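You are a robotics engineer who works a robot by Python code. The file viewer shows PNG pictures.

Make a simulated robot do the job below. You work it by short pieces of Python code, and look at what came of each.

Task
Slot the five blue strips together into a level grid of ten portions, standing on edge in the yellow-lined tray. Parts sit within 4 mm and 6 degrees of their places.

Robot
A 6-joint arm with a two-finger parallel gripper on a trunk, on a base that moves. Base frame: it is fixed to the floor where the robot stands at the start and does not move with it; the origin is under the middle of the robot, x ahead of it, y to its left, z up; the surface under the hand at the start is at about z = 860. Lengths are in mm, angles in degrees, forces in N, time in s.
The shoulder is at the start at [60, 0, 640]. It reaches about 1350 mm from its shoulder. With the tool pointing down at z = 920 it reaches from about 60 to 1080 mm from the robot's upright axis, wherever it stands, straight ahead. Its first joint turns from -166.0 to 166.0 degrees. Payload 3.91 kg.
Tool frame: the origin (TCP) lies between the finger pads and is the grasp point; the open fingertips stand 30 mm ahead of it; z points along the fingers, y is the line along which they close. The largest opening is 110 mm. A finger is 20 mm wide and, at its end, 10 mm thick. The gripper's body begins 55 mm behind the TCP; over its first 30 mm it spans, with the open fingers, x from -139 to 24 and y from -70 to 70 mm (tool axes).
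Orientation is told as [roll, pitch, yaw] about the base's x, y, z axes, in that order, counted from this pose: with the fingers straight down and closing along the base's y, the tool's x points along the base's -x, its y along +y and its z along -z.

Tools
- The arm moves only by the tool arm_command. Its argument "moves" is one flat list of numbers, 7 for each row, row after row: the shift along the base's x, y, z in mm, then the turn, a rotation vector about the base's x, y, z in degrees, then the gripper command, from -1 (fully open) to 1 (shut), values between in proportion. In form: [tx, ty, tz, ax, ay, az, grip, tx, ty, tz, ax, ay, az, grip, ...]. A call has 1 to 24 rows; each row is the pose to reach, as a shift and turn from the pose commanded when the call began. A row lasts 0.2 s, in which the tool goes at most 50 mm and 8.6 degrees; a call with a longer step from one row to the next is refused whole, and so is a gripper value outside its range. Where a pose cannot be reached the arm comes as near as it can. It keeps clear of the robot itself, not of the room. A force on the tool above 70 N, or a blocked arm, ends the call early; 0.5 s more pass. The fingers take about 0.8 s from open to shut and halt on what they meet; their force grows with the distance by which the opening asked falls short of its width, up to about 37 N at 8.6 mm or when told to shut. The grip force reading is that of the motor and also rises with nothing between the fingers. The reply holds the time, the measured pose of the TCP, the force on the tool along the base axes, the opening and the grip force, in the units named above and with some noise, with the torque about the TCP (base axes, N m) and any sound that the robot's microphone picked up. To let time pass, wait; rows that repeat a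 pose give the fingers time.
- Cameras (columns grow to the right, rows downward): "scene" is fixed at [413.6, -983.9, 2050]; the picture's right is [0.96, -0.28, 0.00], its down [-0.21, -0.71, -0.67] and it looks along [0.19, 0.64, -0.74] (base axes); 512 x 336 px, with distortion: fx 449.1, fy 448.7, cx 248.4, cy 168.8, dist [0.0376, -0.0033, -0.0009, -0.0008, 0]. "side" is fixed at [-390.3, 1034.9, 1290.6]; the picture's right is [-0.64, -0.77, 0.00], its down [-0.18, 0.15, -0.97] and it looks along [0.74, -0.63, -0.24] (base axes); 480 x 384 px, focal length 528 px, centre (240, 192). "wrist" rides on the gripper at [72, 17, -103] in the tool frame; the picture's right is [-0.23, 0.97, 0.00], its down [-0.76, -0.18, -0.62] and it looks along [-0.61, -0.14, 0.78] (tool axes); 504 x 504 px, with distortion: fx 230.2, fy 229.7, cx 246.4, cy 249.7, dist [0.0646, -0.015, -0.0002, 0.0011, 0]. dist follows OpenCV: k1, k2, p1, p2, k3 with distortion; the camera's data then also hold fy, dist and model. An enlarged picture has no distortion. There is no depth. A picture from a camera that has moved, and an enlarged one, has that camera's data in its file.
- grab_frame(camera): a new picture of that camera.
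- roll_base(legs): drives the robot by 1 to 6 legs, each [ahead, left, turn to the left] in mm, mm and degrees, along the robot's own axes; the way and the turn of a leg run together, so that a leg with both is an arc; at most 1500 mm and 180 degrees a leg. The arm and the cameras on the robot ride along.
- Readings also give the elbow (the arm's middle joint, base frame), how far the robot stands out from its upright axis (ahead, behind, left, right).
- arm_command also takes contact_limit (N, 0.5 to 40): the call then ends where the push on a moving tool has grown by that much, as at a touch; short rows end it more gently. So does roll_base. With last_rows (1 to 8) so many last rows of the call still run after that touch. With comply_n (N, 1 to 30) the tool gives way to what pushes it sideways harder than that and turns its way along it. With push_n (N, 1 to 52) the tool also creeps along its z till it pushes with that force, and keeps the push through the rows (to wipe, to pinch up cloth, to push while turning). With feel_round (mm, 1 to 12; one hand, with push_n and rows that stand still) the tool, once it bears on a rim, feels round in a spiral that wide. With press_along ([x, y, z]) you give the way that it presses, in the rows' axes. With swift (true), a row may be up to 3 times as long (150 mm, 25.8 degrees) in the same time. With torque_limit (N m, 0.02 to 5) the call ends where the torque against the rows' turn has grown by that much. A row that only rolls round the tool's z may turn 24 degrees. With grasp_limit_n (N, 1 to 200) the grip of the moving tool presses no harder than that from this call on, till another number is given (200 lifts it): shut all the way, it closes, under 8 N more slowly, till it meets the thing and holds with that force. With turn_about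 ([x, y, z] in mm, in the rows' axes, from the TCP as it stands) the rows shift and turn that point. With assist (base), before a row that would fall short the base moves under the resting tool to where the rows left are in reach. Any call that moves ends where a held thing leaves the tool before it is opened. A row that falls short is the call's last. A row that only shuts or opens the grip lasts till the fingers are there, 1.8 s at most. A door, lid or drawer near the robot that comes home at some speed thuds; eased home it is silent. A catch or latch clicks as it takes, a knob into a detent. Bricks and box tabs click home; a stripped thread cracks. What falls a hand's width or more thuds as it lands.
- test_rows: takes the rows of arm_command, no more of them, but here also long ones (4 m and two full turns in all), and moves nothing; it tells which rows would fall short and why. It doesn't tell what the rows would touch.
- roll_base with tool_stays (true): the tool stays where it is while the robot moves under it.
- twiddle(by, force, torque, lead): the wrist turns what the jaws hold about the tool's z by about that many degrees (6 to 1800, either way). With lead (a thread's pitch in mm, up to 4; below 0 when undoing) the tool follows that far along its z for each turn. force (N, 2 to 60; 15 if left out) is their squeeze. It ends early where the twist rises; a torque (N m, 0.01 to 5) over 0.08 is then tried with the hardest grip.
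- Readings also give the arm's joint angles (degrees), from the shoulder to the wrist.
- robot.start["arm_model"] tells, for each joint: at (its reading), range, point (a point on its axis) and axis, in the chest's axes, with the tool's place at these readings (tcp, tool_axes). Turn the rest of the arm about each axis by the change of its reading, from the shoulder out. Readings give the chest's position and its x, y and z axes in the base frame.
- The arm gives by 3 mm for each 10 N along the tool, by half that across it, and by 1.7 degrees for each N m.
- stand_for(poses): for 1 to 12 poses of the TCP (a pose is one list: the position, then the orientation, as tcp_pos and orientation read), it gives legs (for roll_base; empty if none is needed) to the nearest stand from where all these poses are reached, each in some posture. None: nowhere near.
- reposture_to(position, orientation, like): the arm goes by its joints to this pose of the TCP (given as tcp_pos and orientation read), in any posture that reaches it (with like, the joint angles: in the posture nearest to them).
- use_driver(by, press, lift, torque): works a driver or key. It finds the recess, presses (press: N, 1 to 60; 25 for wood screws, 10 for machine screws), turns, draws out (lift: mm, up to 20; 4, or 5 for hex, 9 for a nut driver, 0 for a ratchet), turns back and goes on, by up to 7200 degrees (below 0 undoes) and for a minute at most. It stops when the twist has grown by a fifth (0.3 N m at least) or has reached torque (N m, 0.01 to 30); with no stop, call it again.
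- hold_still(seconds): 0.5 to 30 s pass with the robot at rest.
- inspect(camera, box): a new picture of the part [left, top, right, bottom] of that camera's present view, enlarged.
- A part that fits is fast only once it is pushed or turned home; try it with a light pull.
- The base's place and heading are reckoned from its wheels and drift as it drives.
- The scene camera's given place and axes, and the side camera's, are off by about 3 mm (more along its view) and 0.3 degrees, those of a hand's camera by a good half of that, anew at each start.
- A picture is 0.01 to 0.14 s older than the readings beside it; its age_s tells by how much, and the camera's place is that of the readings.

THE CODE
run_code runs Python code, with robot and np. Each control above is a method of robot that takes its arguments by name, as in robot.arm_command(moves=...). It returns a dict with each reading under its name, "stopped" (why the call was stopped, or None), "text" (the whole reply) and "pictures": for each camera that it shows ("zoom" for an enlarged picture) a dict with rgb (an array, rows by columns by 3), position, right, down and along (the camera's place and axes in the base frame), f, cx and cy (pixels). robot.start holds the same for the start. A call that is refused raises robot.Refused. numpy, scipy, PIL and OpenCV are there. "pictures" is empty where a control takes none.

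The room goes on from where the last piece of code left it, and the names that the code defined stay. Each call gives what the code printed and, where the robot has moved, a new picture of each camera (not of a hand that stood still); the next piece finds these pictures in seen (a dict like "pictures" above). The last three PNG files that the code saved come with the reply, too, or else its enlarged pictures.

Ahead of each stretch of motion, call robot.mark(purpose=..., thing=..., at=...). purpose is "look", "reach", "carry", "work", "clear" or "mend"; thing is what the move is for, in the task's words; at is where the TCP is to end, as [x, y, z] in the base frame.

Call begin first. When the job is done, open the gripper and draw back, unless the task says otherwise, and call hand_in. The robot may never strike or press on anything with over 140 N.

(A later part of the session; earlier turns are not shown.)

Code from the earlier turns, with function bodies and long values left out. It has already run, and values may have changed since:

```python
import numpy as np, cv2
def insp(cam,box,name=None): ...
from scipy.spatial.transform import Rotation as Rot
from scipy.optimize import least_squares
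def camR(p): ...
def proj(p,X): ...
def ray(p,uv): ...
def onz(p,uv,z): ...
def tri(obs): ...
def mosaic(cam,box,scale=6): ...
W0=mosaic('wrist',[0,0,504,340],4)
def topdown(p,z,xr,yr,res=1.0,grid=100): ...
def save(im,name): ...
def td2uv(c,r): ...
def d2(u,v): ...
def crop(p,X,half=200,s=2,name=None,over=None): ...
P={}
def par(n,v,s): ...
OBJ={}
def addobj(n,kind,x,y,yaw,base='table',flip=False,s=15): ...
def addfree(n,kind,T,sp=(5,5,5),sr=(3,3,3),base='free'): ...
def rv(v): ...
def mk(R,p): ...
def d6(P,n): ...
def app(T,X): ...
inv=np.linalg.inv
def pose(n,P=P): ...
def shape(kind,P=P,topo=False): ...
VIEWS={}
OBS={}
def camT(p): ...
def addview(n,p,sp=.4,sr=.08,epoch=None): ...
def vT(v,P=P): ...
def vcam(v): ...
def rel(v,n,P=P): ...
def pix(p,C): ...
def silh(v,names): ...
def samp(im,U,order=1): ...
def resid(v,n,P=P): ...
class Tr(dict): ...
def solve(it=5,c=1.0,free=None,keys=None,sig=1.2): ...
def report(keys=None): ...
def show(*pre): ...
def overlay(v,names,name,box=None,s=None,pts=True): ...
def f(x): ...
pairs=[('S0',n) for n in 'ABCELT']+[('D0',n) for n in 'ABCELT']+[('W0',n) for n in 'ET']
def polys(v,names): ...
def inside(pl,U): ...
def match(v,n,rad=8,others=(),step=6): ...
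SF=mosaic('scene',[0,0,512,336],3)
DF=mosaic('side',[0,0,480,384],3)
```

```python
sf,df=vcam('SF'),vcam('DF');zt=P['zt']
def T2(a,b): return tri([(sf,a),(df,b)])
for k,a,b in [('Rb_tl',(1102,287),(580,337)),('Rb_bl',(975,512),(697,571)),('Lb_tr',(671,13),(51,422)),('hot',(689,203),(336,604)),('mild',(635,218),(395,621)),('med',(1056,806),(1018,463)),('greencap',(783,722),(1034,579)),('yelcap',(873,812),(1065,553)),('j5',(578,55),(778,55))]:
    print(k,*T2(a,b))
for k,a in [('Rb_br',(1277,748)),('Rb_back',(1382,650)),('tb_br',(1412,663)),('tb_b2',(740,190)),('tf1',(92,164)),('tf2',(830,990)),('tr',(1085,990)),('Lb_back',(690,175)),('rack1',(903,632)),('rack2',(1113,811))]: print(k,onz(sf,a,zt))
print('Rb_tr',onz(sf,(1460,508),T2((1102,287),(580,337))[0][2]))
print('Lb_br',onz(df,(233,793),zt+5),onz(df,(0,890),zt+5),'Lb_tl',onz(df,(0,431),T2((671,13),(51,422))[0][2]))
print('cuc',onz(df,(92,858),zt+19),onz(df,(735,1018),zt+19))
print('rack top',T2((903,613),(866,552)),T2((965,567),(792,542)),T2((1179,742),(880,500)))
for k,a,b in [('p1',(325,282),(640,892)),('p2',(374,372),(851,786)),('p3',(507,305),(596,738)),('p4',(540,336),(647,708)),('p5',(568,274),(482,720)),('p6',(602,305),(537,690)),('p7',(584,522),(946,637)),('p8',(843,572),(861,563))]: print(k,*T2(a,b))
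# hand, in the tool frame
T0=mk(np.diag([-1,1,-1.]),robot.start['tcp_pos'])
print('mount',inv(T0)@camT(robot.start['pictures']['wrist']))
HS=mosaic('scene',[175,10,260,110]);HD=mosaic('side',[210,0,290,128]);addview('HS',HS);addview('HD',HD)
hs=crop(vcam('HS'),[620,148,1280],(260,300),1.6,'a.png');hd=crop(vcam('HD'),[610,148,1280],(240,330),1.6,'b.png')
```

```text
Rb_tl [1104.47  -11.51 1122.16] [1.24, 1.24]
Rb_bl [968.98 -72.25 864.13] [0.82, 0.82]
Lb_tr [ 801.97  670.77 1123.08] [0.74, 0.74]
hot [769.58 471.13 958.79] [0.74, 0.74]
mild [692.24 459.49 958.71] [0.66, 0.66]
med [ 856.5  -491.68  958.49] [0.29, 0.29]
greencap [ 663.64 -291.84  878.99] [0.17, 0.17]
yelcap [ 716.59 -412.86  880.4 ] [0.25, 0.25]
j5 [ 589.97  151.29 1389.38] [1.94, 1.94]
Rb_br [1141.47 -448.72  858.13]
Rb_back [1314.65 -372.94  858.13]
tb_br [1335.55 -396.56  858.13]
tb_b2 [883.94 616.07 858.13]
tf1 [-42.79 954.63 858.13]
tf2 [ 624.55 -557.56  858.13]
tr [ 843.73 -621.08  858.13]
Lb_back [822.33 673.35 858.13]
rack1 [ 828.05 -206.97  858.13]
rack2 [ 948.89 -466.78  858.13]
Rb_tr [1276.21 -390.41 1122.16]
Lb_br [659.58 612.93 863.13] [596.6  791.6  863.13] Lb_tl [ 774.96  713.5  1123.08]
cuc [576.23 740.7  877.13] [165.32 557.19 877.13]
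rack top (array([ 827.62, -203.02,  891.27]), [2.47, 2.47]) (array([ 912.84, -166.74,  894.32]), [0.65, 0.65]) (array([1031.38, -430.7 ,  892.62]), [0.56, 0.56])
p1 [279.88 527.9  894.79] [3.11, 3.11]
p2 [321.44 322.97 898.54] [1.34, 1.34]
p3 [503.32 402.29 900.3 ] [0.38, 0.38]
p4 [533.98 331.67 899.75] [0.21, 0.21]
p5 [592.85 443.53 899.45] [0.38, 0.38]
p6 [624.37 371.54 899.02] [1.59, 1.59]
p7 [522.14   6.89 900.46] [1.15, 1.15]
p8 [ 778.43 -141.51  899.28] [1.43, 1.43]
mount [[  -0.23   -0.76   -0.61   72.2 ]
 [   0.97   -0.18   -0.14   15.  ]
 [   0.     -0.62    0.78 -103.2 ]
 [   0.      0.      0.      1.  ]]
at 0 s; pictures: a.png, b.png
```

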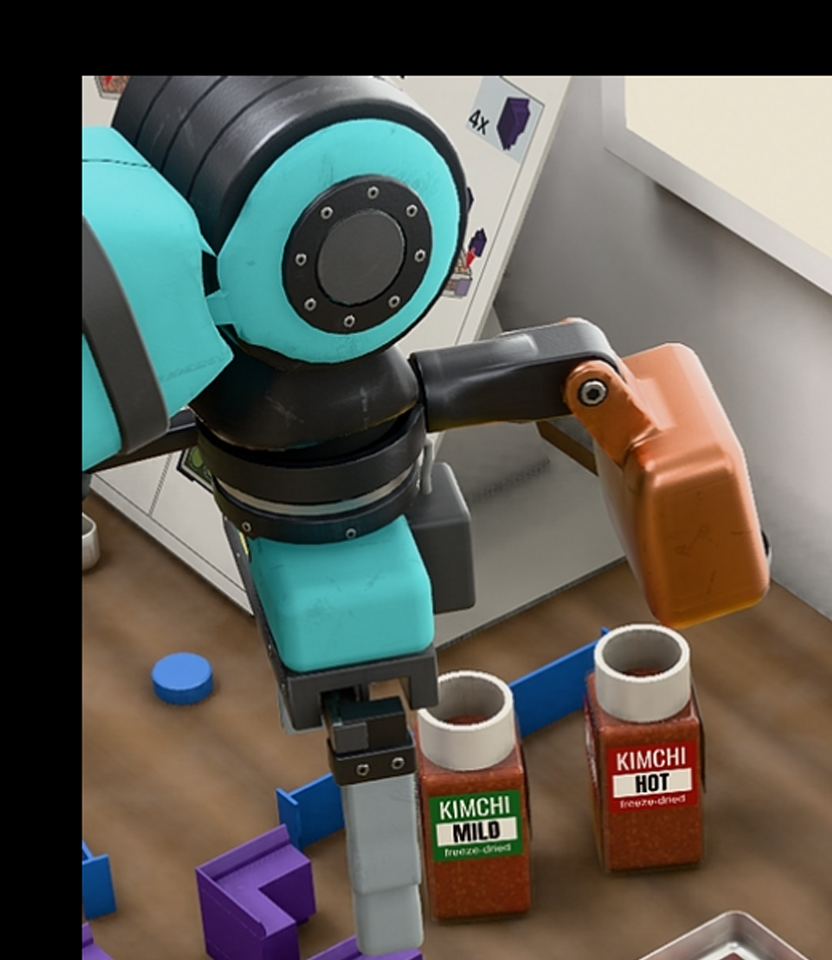

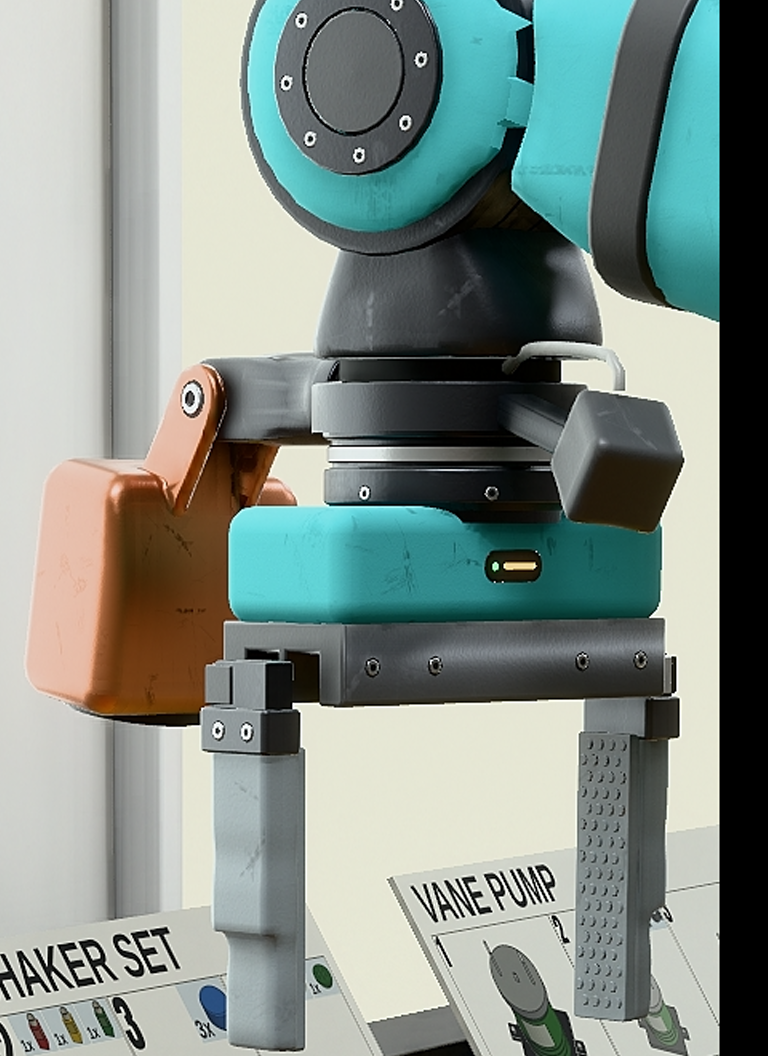

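```python
AM=robot.start['arm_model'];JI=[0,1,3,4,5,6]
CH=mk(np.array(robot.start['chest axes']).T,robot.start['chest position'])
Q0=np.array(AM['at'])[JI];QR=np.array(AM['range'])[JI];JP=np.array(AM['point'])[JI];JA=np.array(AM['axis'])[JI]
TT=mk(np.array(AM['tool_axes']).T,AM['tcp'])
def fk(q,allf=False):
    T=CH.copy();Ts=[]
    for i in range(6):
        R=rv(JA[i]/np.linalg.norm(JA[i])*(q[i]-Q0[i]));T=T@mk(R,JP[i]-R@JP[i]);Ts.append(T)
    return (T@TT,Ts) if allf else T@TT
def rvec(R): return np.degrees(Rot.from_matrix(R).as_rotvec())
def ik(T,q0):
    def f(q):
        F=fk(q);return np.r_[F[:3,3]-T[:3,3],4*rvec(F[:3,:3]@T[:3,:3].T)]
    s=least_squares(f,np.clip(q0,QR[:,0]+.01,QR[:,1]-.01),bounds=(QR[:,0],QR[:,1]),xtol=1e-5,ftol=1e-5);return s.x,np.linalg.norm(s.fun)
DN=np.diag([-1,1,-1.])
def v2T(v): return mk(Rot.from_euler('xyz',v[3:6],degrees=True).as_matrix()@DN,v[:3])
def T2v(T): return np.r_[T[:3,3],Rot.from_matrix(T[:3,:3]@DN).as_euler('xyz',degrees=True)]
TB=mk(rv([0,0,24.2]),[0,0,0])
def uv(u,v,z=0): return app(TB,[u,v,z])
def boxpts(lo,hi,d=8):
    g=np.stack(np.meshgrid(*[np.linspace(a,b,max(2,int((b-a)/d)+1)) for a,b in zip(lo,hi)],indexing='ij'),-1).reshape(-1,3)
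    return g[((g==lo)|(g==hi)).any(1)]
MOUNT=inv(T0)@camT(robot.start['pictures']['wrist']);MOUNT[:3,3]=[72,17,-103]
def handpts(gap):
    g=gap/2
    return {'fing':np.vstack([boxpts([-10,g,0],[10,g+10,30],5),boxpts([-10,-g-10,0],[10,-g,30],5),boxpts([-10,g,-55],[10,g+16,0]),boxpts([-10,-g-16,-55],[10,-g,0])]),
     'body':np.vstack([boxpts([-24,-63,-104],[24,63,-55]),boxpts([-42,-42,-165],[42,42,-104])]),
     'orange':np.vstack([boxpts([-139,-46,-120],[-92,46,-50]),boxpts([-105,-18,-148],[-40,18,-115])]),
     'cam':app(MOUNT,boxpts([-15,-15,-30],[15,15,0]))}
ENV={}
def ebox(n,T,half): ENV[n]=('b',inv(T),np.array(half,float))
def ecyl(n,xy,r,h): ENV[n]=('c',np.array(xy,float),r,zt+h)
def ubox(n,u0,u1,v0,v1,z0,z1): ebox(n,TB@mk(np.eye(3),[(u0+u1)/2,(v0+v1)/2,(z0+z1)/2]),[(u1-u0)/2,(v1-v0)/2,(z1-z0)/2])
ubox('table',341,1060,-2500,890,zt-30,zt);ubox('wall',1045,1200,-2500,2000,0,2500)
ubox('kim',435,900,-135,70,zt,zt+24);ubox('cuc',375,835,435,870,zt,zt+22);ubox('rack',668,766,-817,-524,zt,zt+36)
for n,(a,b,c,d) in dict(t1=(560,1014,-376.5,-375),t2=(560,1014,-188,-186.5),t3=(559.5,561,-376,-187),t4=(1013,1014.5,-376,-187)).items(): ubox(n,a,b,c,d,zt,zt+19.5)
for n,v0,v1 in [('Rb',-880,-462),('Lb',287,706)]:
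    ebox(n,TB@mk(rv([0,30,0]),[931,(v0+v1)/2,991]),[3,(v1-v0)/2,150]);ubox(n+'2',935,1045,v0+5,v1-5,zt,1000)
for n,xy in [('hot',(769.6,471)),('mild',(692.2,459.5)),('med',(856.5,-491.7))]: ecyl(n,xy,21,101);ecyl(n+'b',xy,32,78)
for i,xy in enumerate([(280,528),(321,323),(503,402),(534,332),(593,443.5),(624,371.5),(522,7),(778,-141.5)]): ecyl(f'p{i+1}',xy,36,53)
for n,xy,r,h in [('gcap',(663.6,-291.8),26,22),('ycap',(716.6,-412.9),26,22),('rcap',(872,392),26,22),('ysift',(596,-316),21,8),('gsift',(376,445),21,8),('bcap',(604,652),14,9)]: ecyl(n,xy,r,h)
def estrip(n): ebox('s'+n[0],pose(n),[(P['Ls'] if OBJ[n]['kind']=='s' else P['Ll'])/2,1,15])
for n in 'ABCEL': estrip(n)
def sdf(e,X):
    if e[0]=='b': d=abs(app(e[1],X))-e[2]
    else: d=np.c_[np.linalg.norm(X[:,:2]-e[1],axis=1)-e[2],X[:,2]-e[3]]
    return np.linalg.norm(np.maximum(d,0),axis=1)+np.minimum(d.max(1),0)
def check(path,q,held=None,skip=(),top=6,quiet=False):
    """path: list of (T,gap). held: (kind, pose in the tool)"""
    best={};qs=[];err=0
    for k,(T,gap) in enumerate(path):
        q,e=ik(T,q);qs.append(q);err=max(err,e);_,Ts=fk(q,True)
        parts={n:(app(T,x),0) for n,x in handpts(gap).items()}
        el,fa,wr=app(Ts[1],JP[2]),app(Ts[2],JP[3]),app(Ts[3],JP[4])
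        parts['upper']=(np.linspace(app(Ts[0],JP[1]),el,15),75);parts['fore']=(np.vstack([np.linspace(el,fa,5),np.linspace(fa,wr,15)]),56)
        if held: L=P['Ls'] if held[0]=='s' else P['Ll'];parts['held']=(app(T@held[1],boxpts([-L/2,-7,-15],[L/2,7,15])),0)
        for pn,(X,r) in parts.items():
            for en,e in ENV.items():
                if en in skip or (pn,en) in skip: continue
                d=sdf(e,X).min()-r
                if d<best.get((pn,en),(1e9,))[0]: best[(pn,en)]=(round(d,1),k)
    qs=np.array(qs);b=sorted(best.items(),key=lambda a:a[1])[:top]
    if not quiet:
        print('rows',len(path),'ikerr %.1f'%err,'qmin',qs.min(0).round(),'qmax',qs.max(0).round(),'dq',abs(np.diff(qs,axis=0)).max(0).round() if len(qs)>1 else '')
        print('  ',', '.join(f'{a}-{c} {d}@{k}' for (a,c),(d,k) in b))
    return qs[-1]
def mkpath(T,gap,wps,sm=.5):
    """wps: (T, gap, mm/s[, deg/s]); a blended path in rows of 0.2 s"""
    dt=.01;quat=lambda T:Rot.from_matrix(T[:3,:3]).as_quat()
    X=[np.r_[T[:3,3],quat(T),gap]]
    for w in wps:
        T1,g1,sp=w[:3];ws=w[3] if len(w)>3 else 40
        r=rvec(T1[:3,:3]@T[:3,:3].T);n=max(1,int(np.ceil(max(np.linalg.norm(T1[:3,3]-T[:3,3])/sp,np.linalg.norm(r)/ws)/dt)))
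        for s in np.arange(1,n+1)/n:
            q=Rot.from_matrix(rv(r*s)@T[:3,:3]).as_quat();q*=np.sign(q@X[-1][3:7])
            X.append(np.r_[T[:3,3]+s*(T1[:3,3]-T[:3,3]),q,gap+s*(g1-gap)])
        T,gap=T1,g1
    X=np.array(X);k=max(1,int(sm/dt));X=np.vstack([np.repeat(X[:1],k-1,0),X,np.repeat(X[-1:],k-1,0)])
    X=np.stack([np.convolve(X[:,i],np.ones(k)/k,'valid') for i in range(8)],1)
    n=max(1,int(np.ceil((len(X)-1)*dt/.2)))
    return [(mk(Rot.from_quat(x[3:7]).as_matrix(),x[:3]),x[7]) for x in X[np.round(np.arange(1,n+1)/n*(len(X)-1)).astype(int)]]
def rows(path,Tc): return [float(a) for T,g in path for a in (*(T[:3,3]-Tc[:3,3]),*rvec(T[:3,:3]@Tc[:3,:3].T),np.clip(1-g/55,-1,1))]
Tc=camT(robot.start['pictures']['wrist'])@inv(MOUNT);GAP=110;Q=Q0.copy();print(T2v(Tc))
for q,nm in [(hs,'a.png'),(hd,'b.png')]:
    im=q['rgb'].copy()
    for n,x in handpts(110).items():
        hull=cv2.convexHull(proj(q,app(Tc,x)).astype(np.float32)).astype(np.int32)
        if n!='fing': cv2.polylines(im,[hull],True,(255,0,0),1)
        else:
            for u in proj(q,app(Tc,x)): cv2.circle(im,tuple(map(int,u)),1,(255,0,0),-1)
    save(im,nm)
print('sill',tri([(sf,(900,185)),(df,(400,440))]))
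```

```text
[ 586.   146.5 1186.    -0.     0.     0. ]
sill (array([ 991.88,  291.15, 1056.09]), [9.38, 9.38])
at 0 s; pictures: a.png, b.png
```

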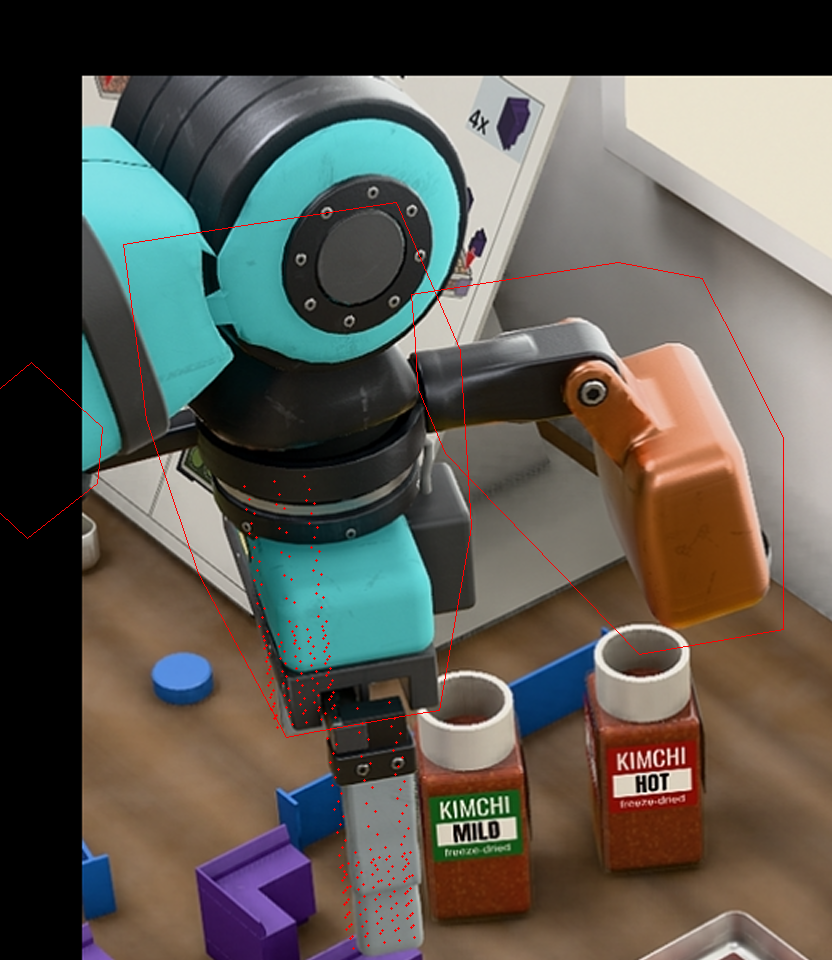

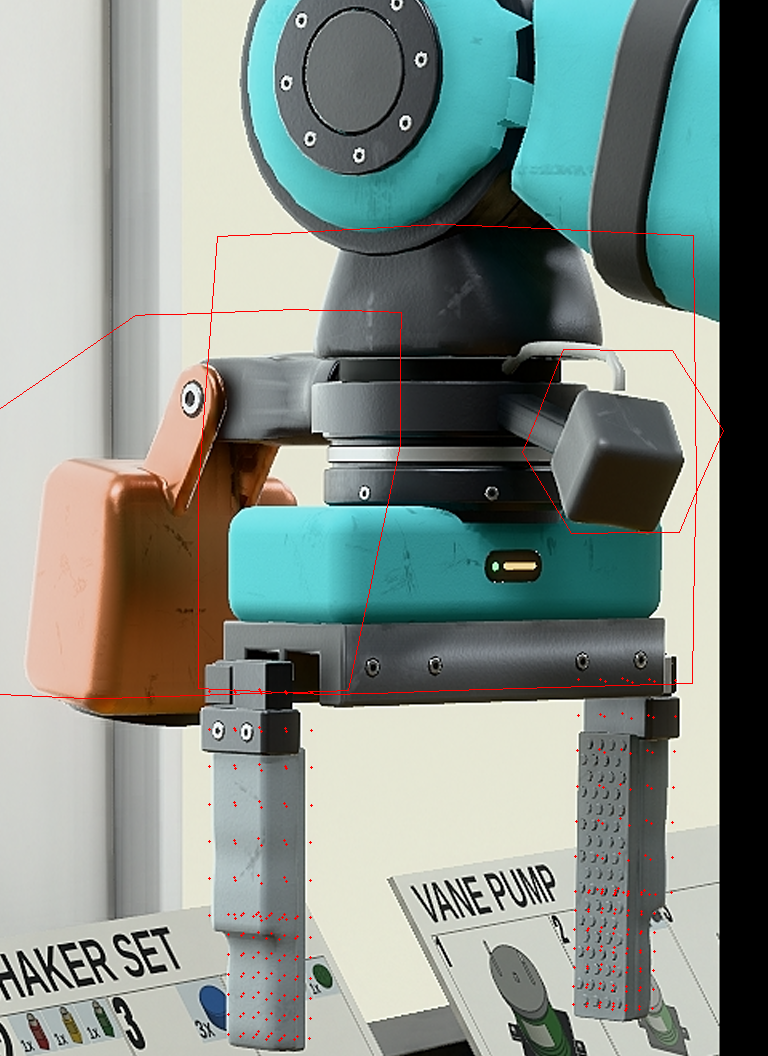

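```python
def uz(a,b):
    o=[(app(inv(TB),c['position'])[[0,2]],(TB[:3,:3].T@ray(c,x))[[0,2]]) for c,x in((sf,a),(df,b))]
    s=np.linalg.solve(np.c_[o[0][1],-o[1][1]],o[1][0]-o[0][0]);return o[0][0]+s[0]*o[0][1]
print('sill top back',uz((900,172),(400,430)),'sill lower front',uz((900,196),(400,451)))
def Ry(a): return mk(rv([0,a,0]),[0,0,0])
def Rz(a): return mk(rv([0,0,a]),[0,0,0])
def tr(x,y,z): return mk(np.eye(3),[x,y,z])
def grip(x,th=0,zc=0,pad=19):
    """tool pose in the strip frame: pad point at (x,0,zc), tilt th with the camera side (-x) down"""
    return tr(x,0,zc)@Ry(-th)@mk(DN,[0,0,0])@tr(0,0,-pad)
up=lambda T,z: tr(0,0,z)@T
for n in 'BCE':
    for al in (30,40):
        T=pose(n)@grip(-40,al,4);print(n,al,T2v(T));check([(T,26)],Q,skip=['s'+n])
for n in 'ABCEL':
    T=pose(n)@grip(0,0,6);print(n,T2v(T));check([(T,26)],Q,skip=['s'+n])
for (u,v,yw) in [(520,-430,-66),(520,-430,-45),(520,-430,-30),(500,-400,-30),(600,330,-30)]:
    TS=mk(rv([0,0,yw]),uv(u,v,zt+P['Ls']/2))@Ry(90)
    print('stand',u,v,yw)
    path=[(TS@grip(x,th,0),30) for x,th in [(-40,40),(-45,60),(-45,80),(-45,100),(-45,120),(-40,140),(-32,160),(-27,172)]]
    check(path,Q,skip=['sE','sC'])
```

```text
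sill top back [1066.95 1046.63] sill lower front [1048.41 1030.  ]
B 30 [503.49 625.5  893.61   0.   -30.   -78.78]
rows 1 ikerr 0.0 qmin [-60.  26.  78. -20.  99. 139.] qmax [-60.  26.  78. -20.  99. 139.] dq 
   fing-table 4.5@0, body-cuc 50.0@0, cam-cuc 51.2@0, fing-cuc 52.9@0, fing-bcap 64.5@0, body-table 71.1@0
B 40 [502.96 628.16 891.71   0.   -40.   -78.78]
rows 1 ikerr 0.0 qmin [-61.  28.  76. -26. 107. 139.] qmax [-61.  28.  76. -26. 107. 139.] dq 
   fing-table 4.2@0, cam-cuc 27.5@0, body-cuc 38.3@0, fing-cuc 45.4@0, cam-table 49.5@0, body-table 60.3@0
C 30 [416.67 557.84 893.61   0.   -30.   -58.64]
rows 1 ikerr 0.0 qmin [-65.  13.  96. -25.  89. 128.] qmax [-65.  13.  96. -25.  89. 128.] dq 
   fing-table 4.5@0, body-p1 37.9@0, cam-cuc 51.2@0, body-cuc 64.1@0, fing-gsift 66.6@0, fing-sB 67.6@0
C 40 [415.26 560.16 891.71   0.   -40.   -58.64]
rows 1 ikerr 0.0 qmin [-67.  15.  95. -32.  95. 130.] qmax [-67.  15.  95. -32.  95. 130.] dq 
   fing-table 4.2@0, cam-cuc 27.5@0, body-p1 34.8@0, cam-table 49.5@0, body-cuc 50.6@0, body-table 60.3@0
E 30 [ 730.43 -303.84  893.61    0.    -30.    -67.82]
rows 1 ikerr 0.0 qmin [ 18.   9. 102. -29.  53.  64.] qmax [ 18.   9. 102. -29.  53.  64.] dq 
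   fing-table 4.5@0, fing-gcap 16.1@0, cam-p8 43.6@0, body-gcap 49.1@0, fing-ycap 52.5@0, body-p8 60.1@0
E 40 [ 729.4  -301.33  891.71    0.    -40.    -67.82]
rows 1 ikerr 0.0 qmin [ 16.   8. 106. -43.  48.  76.] qmax [ 16.   8. 106. -43.  48.  76.] dq 
   fing-table 4.2@0, fing-gcap 13.5@0, cam-p8 33.5@0, body-gcap 38.3@0, body-p8 45.7@0, cam-table 49.5@0
A [701.02 544.59 898.15   0.     0.    24.01]
rows 1 ikerr 0.0 qmin [-40.  25.  75.   0.  80.  16.] qmax [-40.  25.  75.   0.  80.  16.] dq 
   body-mild 0.7@0, fing-table 10.0@0, body-hot 12.3@0, body-mildb 17.0@0, body-hotb 17.1@0, body-Lb 22.0@0
B [513.12 576.94 898.15   0.     0.   -78.78]
rows 1 ikerr 0.0 qmin [-52.  14.  91.   0.  75. 131.] qmax [-52.  14.  91.   0.  75. 131.] dq 
   fing-table 10.0@0, orange-p3 37.0@0, orange-p5 37.0@0, orange-sC 60.1@0, fing-sC 61.5@0, orange-p6 63.1@0
C [442.42 515.57 898.15   0.     0.   -58.64]
rows 1 ikerr 0.0 qmin [-53.   6. 102.   0.  72. 112.] qmax [-53.   6. 102.   0.  72. 112.] dq 
   fing-table 10.0@0, orange-p3 37.0@0, orange-p5 38.1@0, orange-p4 47.3@0, fing-sB 50.6@0, fing-gsift 51.2@0
E [ 749.11 -349.68  898.15    0.      0.    -67.82]
rows 1 ikerr 0.0 qmin [27. 18. 85.  0. 76. 41.] qmax [27. 18. 85.  0. 76. 41.] dq 
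   fing-table 10.0@0, orange-med 12.0@0, orange-medb 12.1@0, fing-ycap 21.7@0, fing-gcap 57.3@0, orange-ycap 71.0@0
L [1002.95 -258.52  898.15    0.      0.    -68.6 ]
rows 1 ikerr 0.0 qmin [15. 42. 47.  0. 91. 53.] qmax [15. 42. 47.  0. 91. 53.] dq 
   upper-table 9.8@0, fing-table 10.0@0, fing-rack 14.0@0, fing-Rb 21.8@0, body-Rb 28.4@0, orange-Rb 45.5@0
stand 520 -430 -66
rows 8 ikerr 7.0 qmin [ -3.  -6.  88. -93.  60.  43.] qmax [ 27.  14. 124.  33. 115. 118.] dq [ 6.  5.  8. 27. 14. 22.]
   cam-t3 19.7@7, cam-table 32.5@7, cam-p7 37.8@7, fore-p7 40.0@7, orange-gcap 47.1@0, body-p7 47.8@7
stand 520 -430 -45
rows 8 ikerr 42.7 qmin [   3.  -12.   85. -109.   38.   25.] qmax [ 23.  15. 130.  21. 115. 123.] dq [ 4.  7.  9. 41. 18. 38.]
   cam-p7 25.9@7, cam-table 32.5@7, fore-p7 39.9@7, body-p7 47.9@7, orange-gcap 56.7@0, cam-t3 59.5@7
stand 520 -430 -30
rows 8 ikerr 57.8 qmin [  10.  -15.   84. -133.   18.   12.] qmax [ 20.  15. 132.  10. 115. 139.] dq [ 2.  7. 10. 66. 22. 64.]
   cam-table 32.5@7, orange-p8 38.5@0, cam-p7 41.0@7, orange-rack 42.9@0, body-p7 53.0@7, fore-p7 58.4@7
stand 500 -400 -30
rows 8 ikerr 52.7 qmin [   8.  -18.   88. -129.   20.   13.] qmax [ 19.  12. 135.  11. 115. 136.] dq [ 2.  7. 10. 61. 21. 59.]
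   orange-p8 21.5@0, cam-p7 24.4@7, cam-table 32.5@7, body-p7 47.9@7, orange-gcap 57.7@0, orange-rack 63.9@0
stand 600 330 -30
rows 8 ikerr 0.0 qmin [-76.   5.  90. -75.  84.  68.] qmax [-43.  12. 105.  47. 101. 119.] dq [ 7.  3.  5. 20.  6.  9.]
   cam-cuc 10.5@7, orange-p3 15.4@0, orange-p5 31.6@0, cam-table 32.5@7, orange-sB 39.6@0, body-p1 41.4@7
at 0 s; pictures: none, as the robot has not moved
```

```python
LOG=[]
def Tnow(r): return camT(r['pictures']['wrist'])@inv(MOUNT)
def run(path,**kw):
    global Tc,GAP,Q,last
    for i in range(0,len(path),24):
        ch=path[i:i+24];r=robot.arm_command(moves=rows(ch,Tc),**kw);last=r
        Tc,GAP=ch[-1];Q=np.array(r['joint angles'])[JI];LOG.append((Tc,r))
        print('cmd',T2v(Tc),'| cam',T2v(Tnow(r)) if 'wrist' in r['pictures'] else None,'| read',r['tcp_pos'],r['orientation'])
        print('   F',r['wrist_force'],'M',r['torque'],'gap',r['finger_gap'],'grip',r['grasp_force'],'t',r['time_s'],'stopped',r['stopped'],{k:v for k,v in r.items() if k not in robot.start})
        if r['stopped']:
            Tc=Tnow(r);print(r['text']);break
    return r
GA=pose('A')@grip(14,0,7)
path=mkpath(Tc,GAP,[(up(GA,150),30,210,35),(up(GA,65),26,150)],.6)
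check(path,Q);check([(GA,26)],Q,skip=['sA'])
print(robot.test_rows(moves=rows(path,Tc))['text'])
```

```text
rows 17 ikerr 0.0 qmin [-40.  -2.  59.   0.  87.  16.] qmax [-16.  27.  81.   0. 102.  18.] dq [3. 3. 4. 0. 3. 1.]
   orange-wall 29.2@13, orange-Lb 32.0@16, fing-mildb 37.2@16, orange-Lb2 39.6@16, body-Lb 40.0@16, fing-hotb 40.6@15
rows 1 ikerr 0.0 qmin [-40.  27.  73.   0.  81.  16.] qmax [-40.  27.  73.   0.  81.  16.] dq 
   fing-table 11.0@0, body-hot 11.2@0, body-mild 13.5@0, body-Lb 15.5@0, body-hotb 18.0@0, body-mildb 18.2@0
every row is in reach
at 0 s; pictures: scene, wrist, side
```

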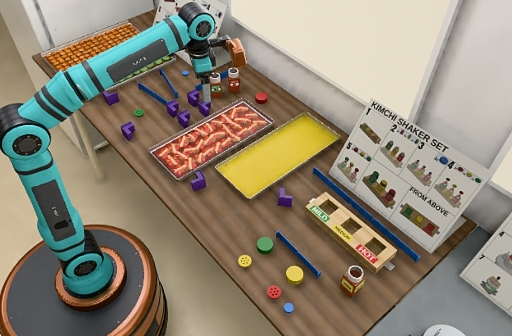

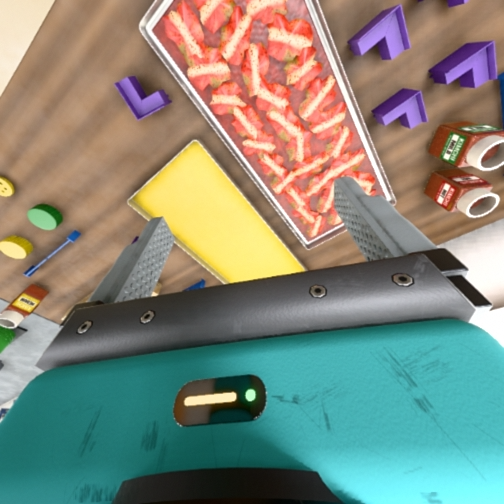

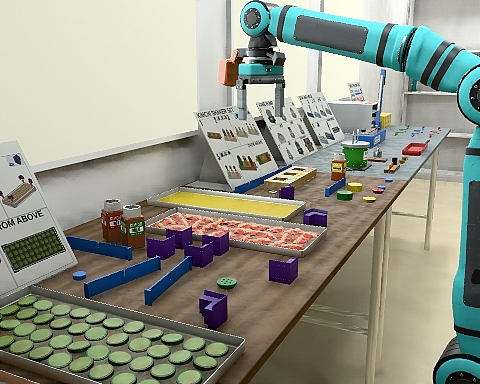

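```python
def mark(p,t,T): robot.mark(purpose=p,thing=t,at=[round(float(a),1) for a in T[:3,3]])
mark('reach','first short blue strip',GA)
r=run(path)
W1=mosaic('wrist',[0,0,504,320],3);addview('W1',W1)
overlay('W1',['A'],'a.png',box=[0,0,W1['rgb'].shape[1],W1['rgb'].shape[0]])
```

```text
cmd [713.8  550.28 964.15   0.     0.    24.01] | cam None | read [714.0, 549.8, 963.9] [-0.2, 0.1, 23.8]
   F [-0.1, -0.4, -0.7] M [-0.04, 0.01, -0.02] gap 27.7 grip 0.1 t 4.9 stopped None {"joints allow a turn about the tool's z of": [150.0, -180.0]}
at 5 s; pictures: scene, wrist, side, a.png
```

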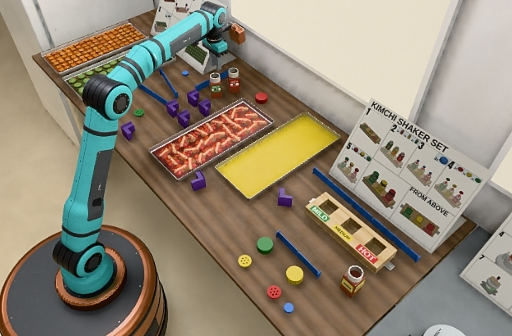

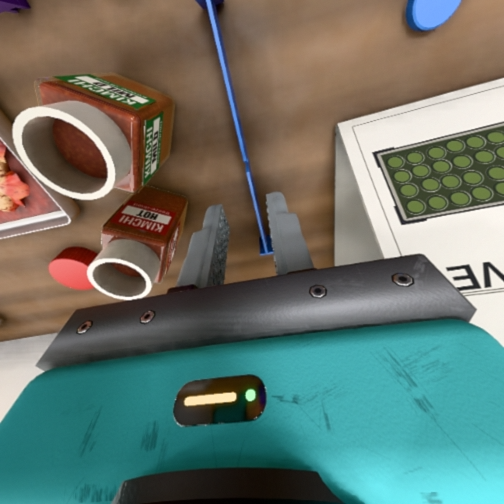

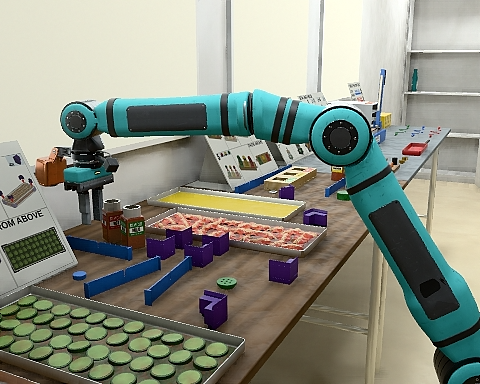

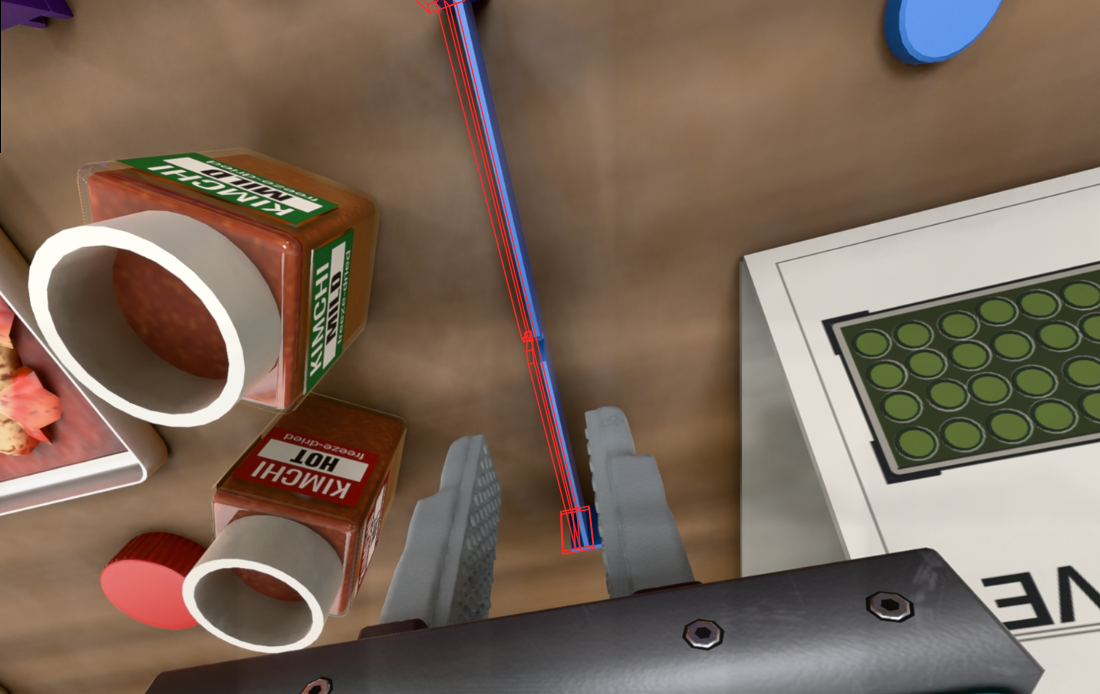

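```python
def Tnow(r=None): return camT(robot.grab_frame(camera='wrist')['pictures']['wrist'])@inv(MOUNT)
print(T2v(Tnow()))
P['wrist.p0']-=1;P['A.x']-=1.3;P['A.y']+=3
for rad,c in [(12,6),(8,3),(5,1),(3,.8)]:
    match('W1','A',rad);solve(4,c)
report();show('dims');show('scene');show('side');show('wrist');show('W0');show('W1');show(*'ABCELT')
overlay('W1',['A'],'a.png')
def toolcam(v):
    q=dict(VIEWS[v]);T=MOUNT@d6(P,'wrist');q.update(position=T[:3,3],right=T[:3,0],down=T[:3,1],along=T[:3,2]);return q
def drawfing(q,gap,T=np.eye(4)):
    im=q['rgb'].copy()
    for s in(-1,1):
        U=proj(q,app(T,[[10,s*gap/2,-30],[10,s*gap/2,30],[-10,s*gap/2,30],[-10,s*gap/2,-30]]))
        cv2.polylines(im,[(U*16).astype(np.int32)],False,(255,0,0),1,cv2.LINE_AA,4)
        U=proj(q,app(T,[[10,s*gap/2,30],[10,s*(gap/2+10),30],[-10,s*(gap/2+10),30]]));cv2.polylines(im,[(U*16).astype(np.int32)],False,(255,0,0),1,cv2.LINE_AA,4)
    return im
W1z=mosaic('wrist',[165,170,325,300],6);addview('W1z',W1z)
save(drawfing(toolcam('W1z'),27.7),'b.png')
D1=mosaic('side',[35,130,135,240]);addview('D1',D1)
q=crop(vcam('D1'),app(Tc,[0,0,-20]),(220,220),2.2);save(drawfing(q,27.7,Tnow()),'c.png')
```

```text
[711.47 551.28 965.21  -0.13   0.03  23.89]
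('S0', 'A') 41 med 0.09 in 0.90
('S0', 'B') 77 med 0.10 in 1.00
('S0', 'C') 81 med 0.06 in 1.00
('S0', 'E') 127 med 0.06 in 1.00
('S0', 'L') 258 med 0.07 in 1.00
('S0', 'T') 158 med 0.08 in 1.00
('D0', 'A') 132 med 0.11 in 0.98
('D0', 'B') 170 med 0.09 in 1.00
('D0', 'C') 140 med 0.07 in 1.00
('D0', 'E') 69 med 0.14 in 1.00
('D0', 'L') 98 med 0.09 in 0.99
('D0', 'T') 93 med 0.30 in 0.89
('W0', 'E') 95 med 0.49 in 1.00
('W0', 'T') 99 med 0.12 in 1.00
('W1', 'A') 134 med 0.08 in 0.96
zt=856.96±2.07, Ls=181.95±0.43, Ll=448.03±1.01, H=30.11±0.15, t=2.10±0.10, Wf=13.79±0.17, tf=1.80±0.15, sw=3.30±0.27, cw=9.06±0.68, ch=4.72±0.62, sd=15.00±2.00, pitch=90.25±0.24, TL=455.21±1.01, TW=189.37±0.43, TH=19.39±0.14, zf=1.50±1.00
scene.p0=-0.15±2.68, scene.r0=-0.36±0.05, scene.p1=0.31±2.17, scene.r1=-0.25±0.07, scene.p2=-9.31±3.51, scene.r2=-0.17±0.07, scene.b=0.08±0.11
side.p0=3.64±2.16, side.r0=-0.16±0.02, side.p1=2.24±1.89, side.r1=-0.18±0.09, side.p2=-6.01±2.35, side.r2=-0.13±0.03, side.b=0.02±0.16
wrist.p0=0.09±1.45, wrist.r0=0.07±0.11, wrist.p1=-0.60±1.44, wrist.r1=-0.15±0.10, wrist.p2=-1.37±1.87, wrist.r2=0.00±0.09, wrist.b=-0.14±0.15
W0.p0=0.32±0.38, W0.r0=0.02±0.07, W0.p1=-0.05±0.38, W0.r1=0.00±0.07, W0.p2=-0.06±0.39, W0.r2=0.04±0.07
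W1.p0=-0.32±0.38, W1.r0=-0.01±0.08, W1.p1=0.02±0.38, W1.r1=-0.03±0.07, W1.p2=0.03±0.39, W1.r2=-0.04±0.07
A.x=698.55±1.80, A.y=547.35±1.61, A.a=24.05±0.11, B.x=509.84±1.57, B.y=579.60±1.55, B.a=-78.68±0.11, C.x=438.93±1.48, C.y=517.90±1.50, C.a=-58.57±0.10, E.x=748.28±2.09, E.y=-350.85±2.16, E.a=-67.75±0.10, L.x=1003.01±2.40, L.y=-258.90±2.24, L.a=-68.52±0.09, T.x=832.13±1.99, T.y=66.73±1.76, T.a=24.29±0.09
at 5 s; pictures: a.png, b.png, c.png
```

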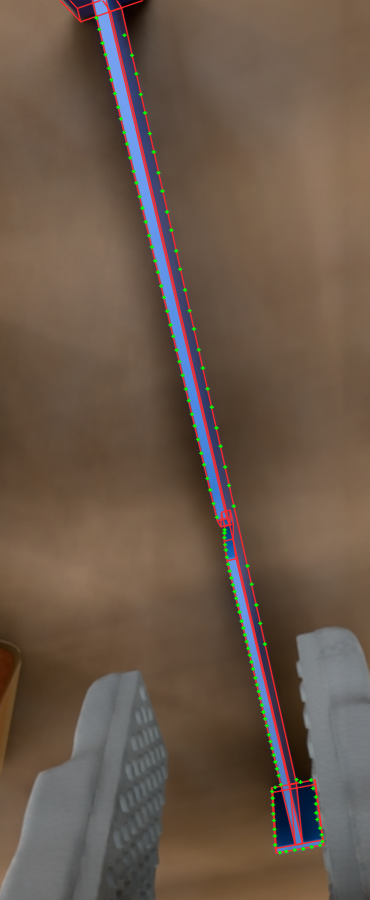

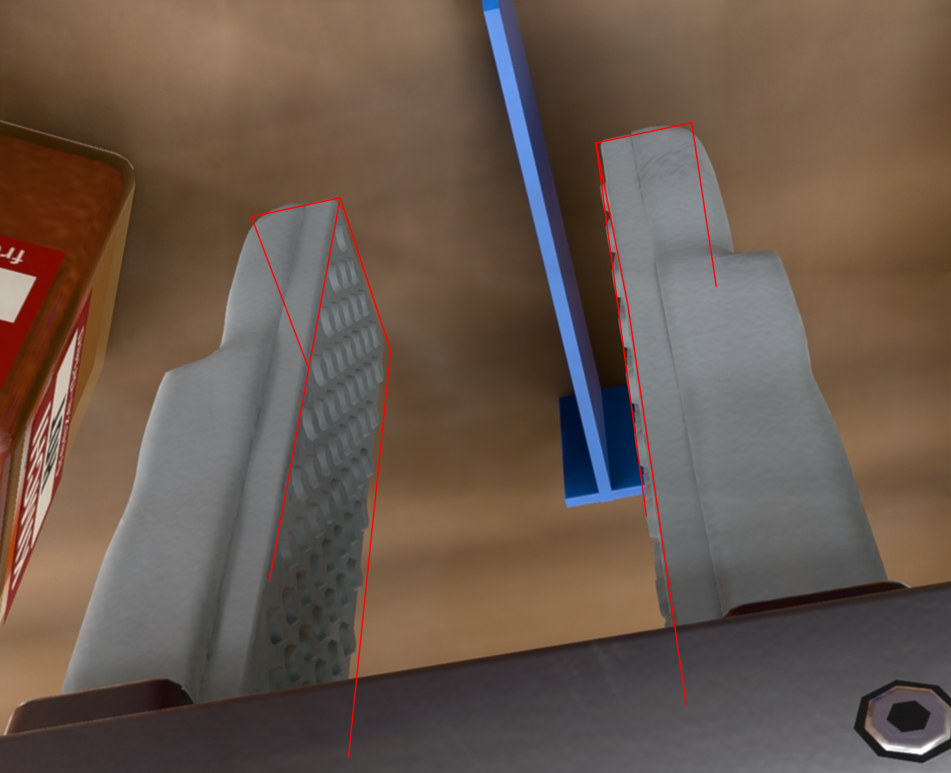

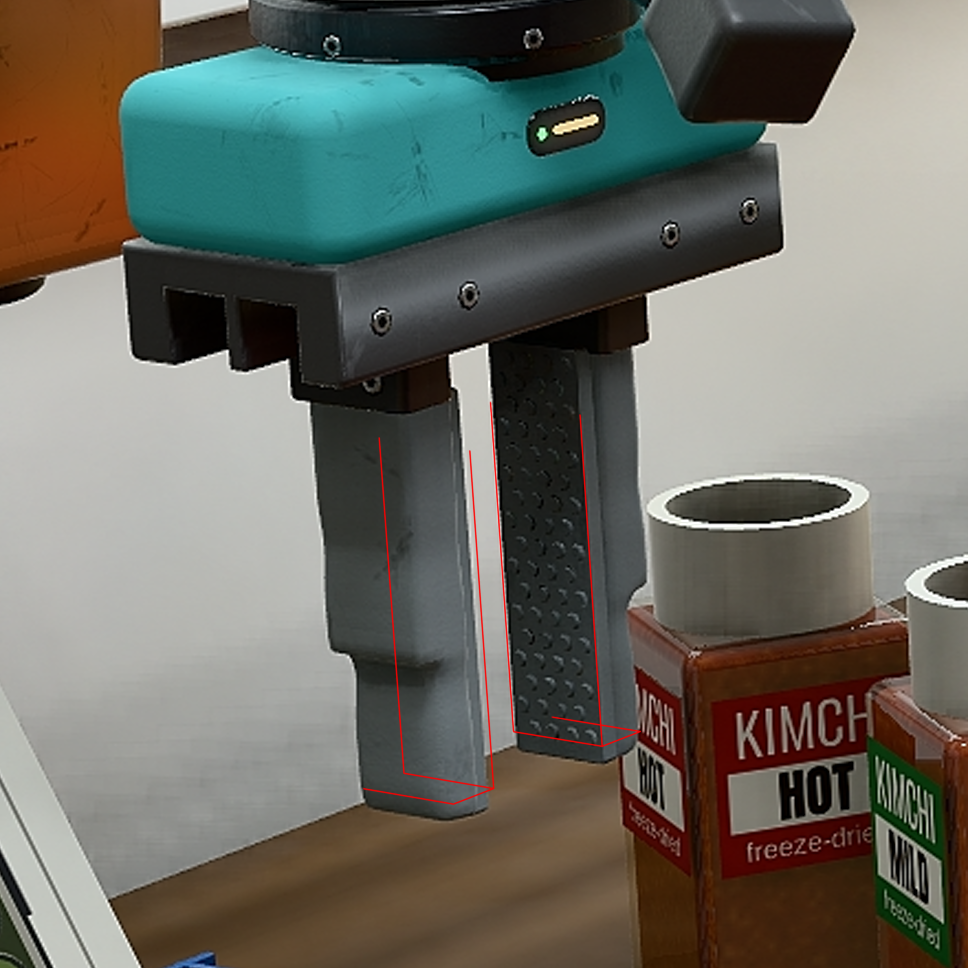

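```python
t=robot.test_rows(moves=[0,0,0,0,0,0,.5]);print({k:v for k,v in t.items() if k!='pictures'})
print(last['text']);print('fk',T2v(fk(Q)),T2v(fk(Q0)))
def screw(p,u,R):
    g=p['rgb'].astype(float).mean(2);u=np.array(u,float)
    best=None;yy,xx=np.mgrid[-R:R+.01:.5,-R:R+.01:.5];m=xx**2+yy**2<R*R;D=np.c_[xx[m],yy[m]]
    f=lambda c:samp(g,c+D)-samp(g,c-D)
    return least_squares(f,u,diff_step=None,x_scale=1,jac=lambda c:np.stack([(f(c+e)-f(c-e))/.6 for e in np.eye(2)*.3],1)).x
def back(q,p,u): return (np.array(u)-[q['cx'],q['cy']])*p['f']/q['f']+[p['cx'],p['cy']]
PTS=[]
for u,k in zip([(381,321),(469,295),(671,233),(750,211)],range(4)): PTS.append(('D1','W1',k,screw(D1,back(q,D1,u),5)))
for u,k in zip([(373,666),(435,665),(583,661),(641,660)],range(4)): PTS.append(('HD','W0',k,screw(HD,back(hd,HD,u),5)))
for u,k in zip([(927,632),(733,661),(328,722),(186,742)],range(4)): PTS.append(('W0','W0',k,screw(W0,d2(*u),22)))
for a in PTS: print(a)
for k in range(4):
    X,e=tri([(vcam(v),u) for v,w,kk,u in PTS if kk==k and w=='W0']);print(k,app(inv(vT('W0')@inv(MOUNT@d6(P,'wrist'))),X),e)
a=crop(toolcam('W0'),[0,-55,28],70,5);b=crop(toolcam('W0'),[0,55,28],70,5);save(np.hstack([a['rgb'],b['rgb']]),'a.png');ca,cb=a,b
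cc=crop(toolcam('W1z'),[0,0,28],(240,170),2.5,'b.png')
```

```text
{'stopped': None, 'text': 'every row is in reach', 'every row is in reach': ''}
time_s: 4.9
tcp_pos: [714.0, 549.8, 963.9]
orientation: [-0.2, 0.1, 23.8]
wrist_force: [-0.1, -0.4, -0.7]
torque: [-0.04, 0.01, -0.02]
finger_gap: 27.7
grasp_force: 0.1
joint angles: [-40.2, 25.9, 0.0, 66.7, -0.2, 87.2, 16.4]
elbow: [289.4, 191.9, 1152.5]
joints allow a turn about the tool's z of: [150.0, -180.0]
robot x, y, heading: [-1.6, 2.1, -0.1]
stands out: [856.0, 305.0, 639.0, 305.0]
chest position: [62.8, 1.5, 638.2]
chest axes: [[1.0, 0.0, -0.0042], [0.0, 1.0, -0.0027], [0.0042, 0.0027, 1.0]]
fk [709.24 548.84 969.05  -0.14  -0.25  23.8 ] [ 583.58  147.87 1186.32   -0.02   -0.13    0.03]
('D1', 'W1', 0, array([289.88, 344.6 ]))
('D1', 'W1', 1, array([329.88, 332.78]))
('D1', 'W1', 2, array([421.6 , 304.72]))
('D1', 'W1', 3, array([457.61, 294.6 ]))
('HD', 'W0', 0, array([262.08, 482.86]))
('HD', 'W0', 1, array([300.96, 482.19]))
('HD', 'W0', 2, array([393.09, 479.4 ]))
('HD', 'W0', 3, array([429.46, 478.67]))
('W0', 'W0', 0, array([1545.56, 1051.13]))
('W0', 'W0', 1, array([1220.7 , 1099.83]))
('W0', 'W0', 2, array([ 546.57, 1202.78]))
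('W0', 'W0', 3, array([ 308.18, 1238.29]))
0 [ 23.3   45.34 -61.86] [0.1, 0.1]
1 [ 23.33  24.85 -61.81] [0.23, 0.23]
2 [ 23.19 -25.36 -61.85] [0.59, 0.59]
3 [ 22.49 -46.75 -61.52] [0.6, 0.6]
at 5 s; pictures: scene, wrist, side, a.png, b.png
```

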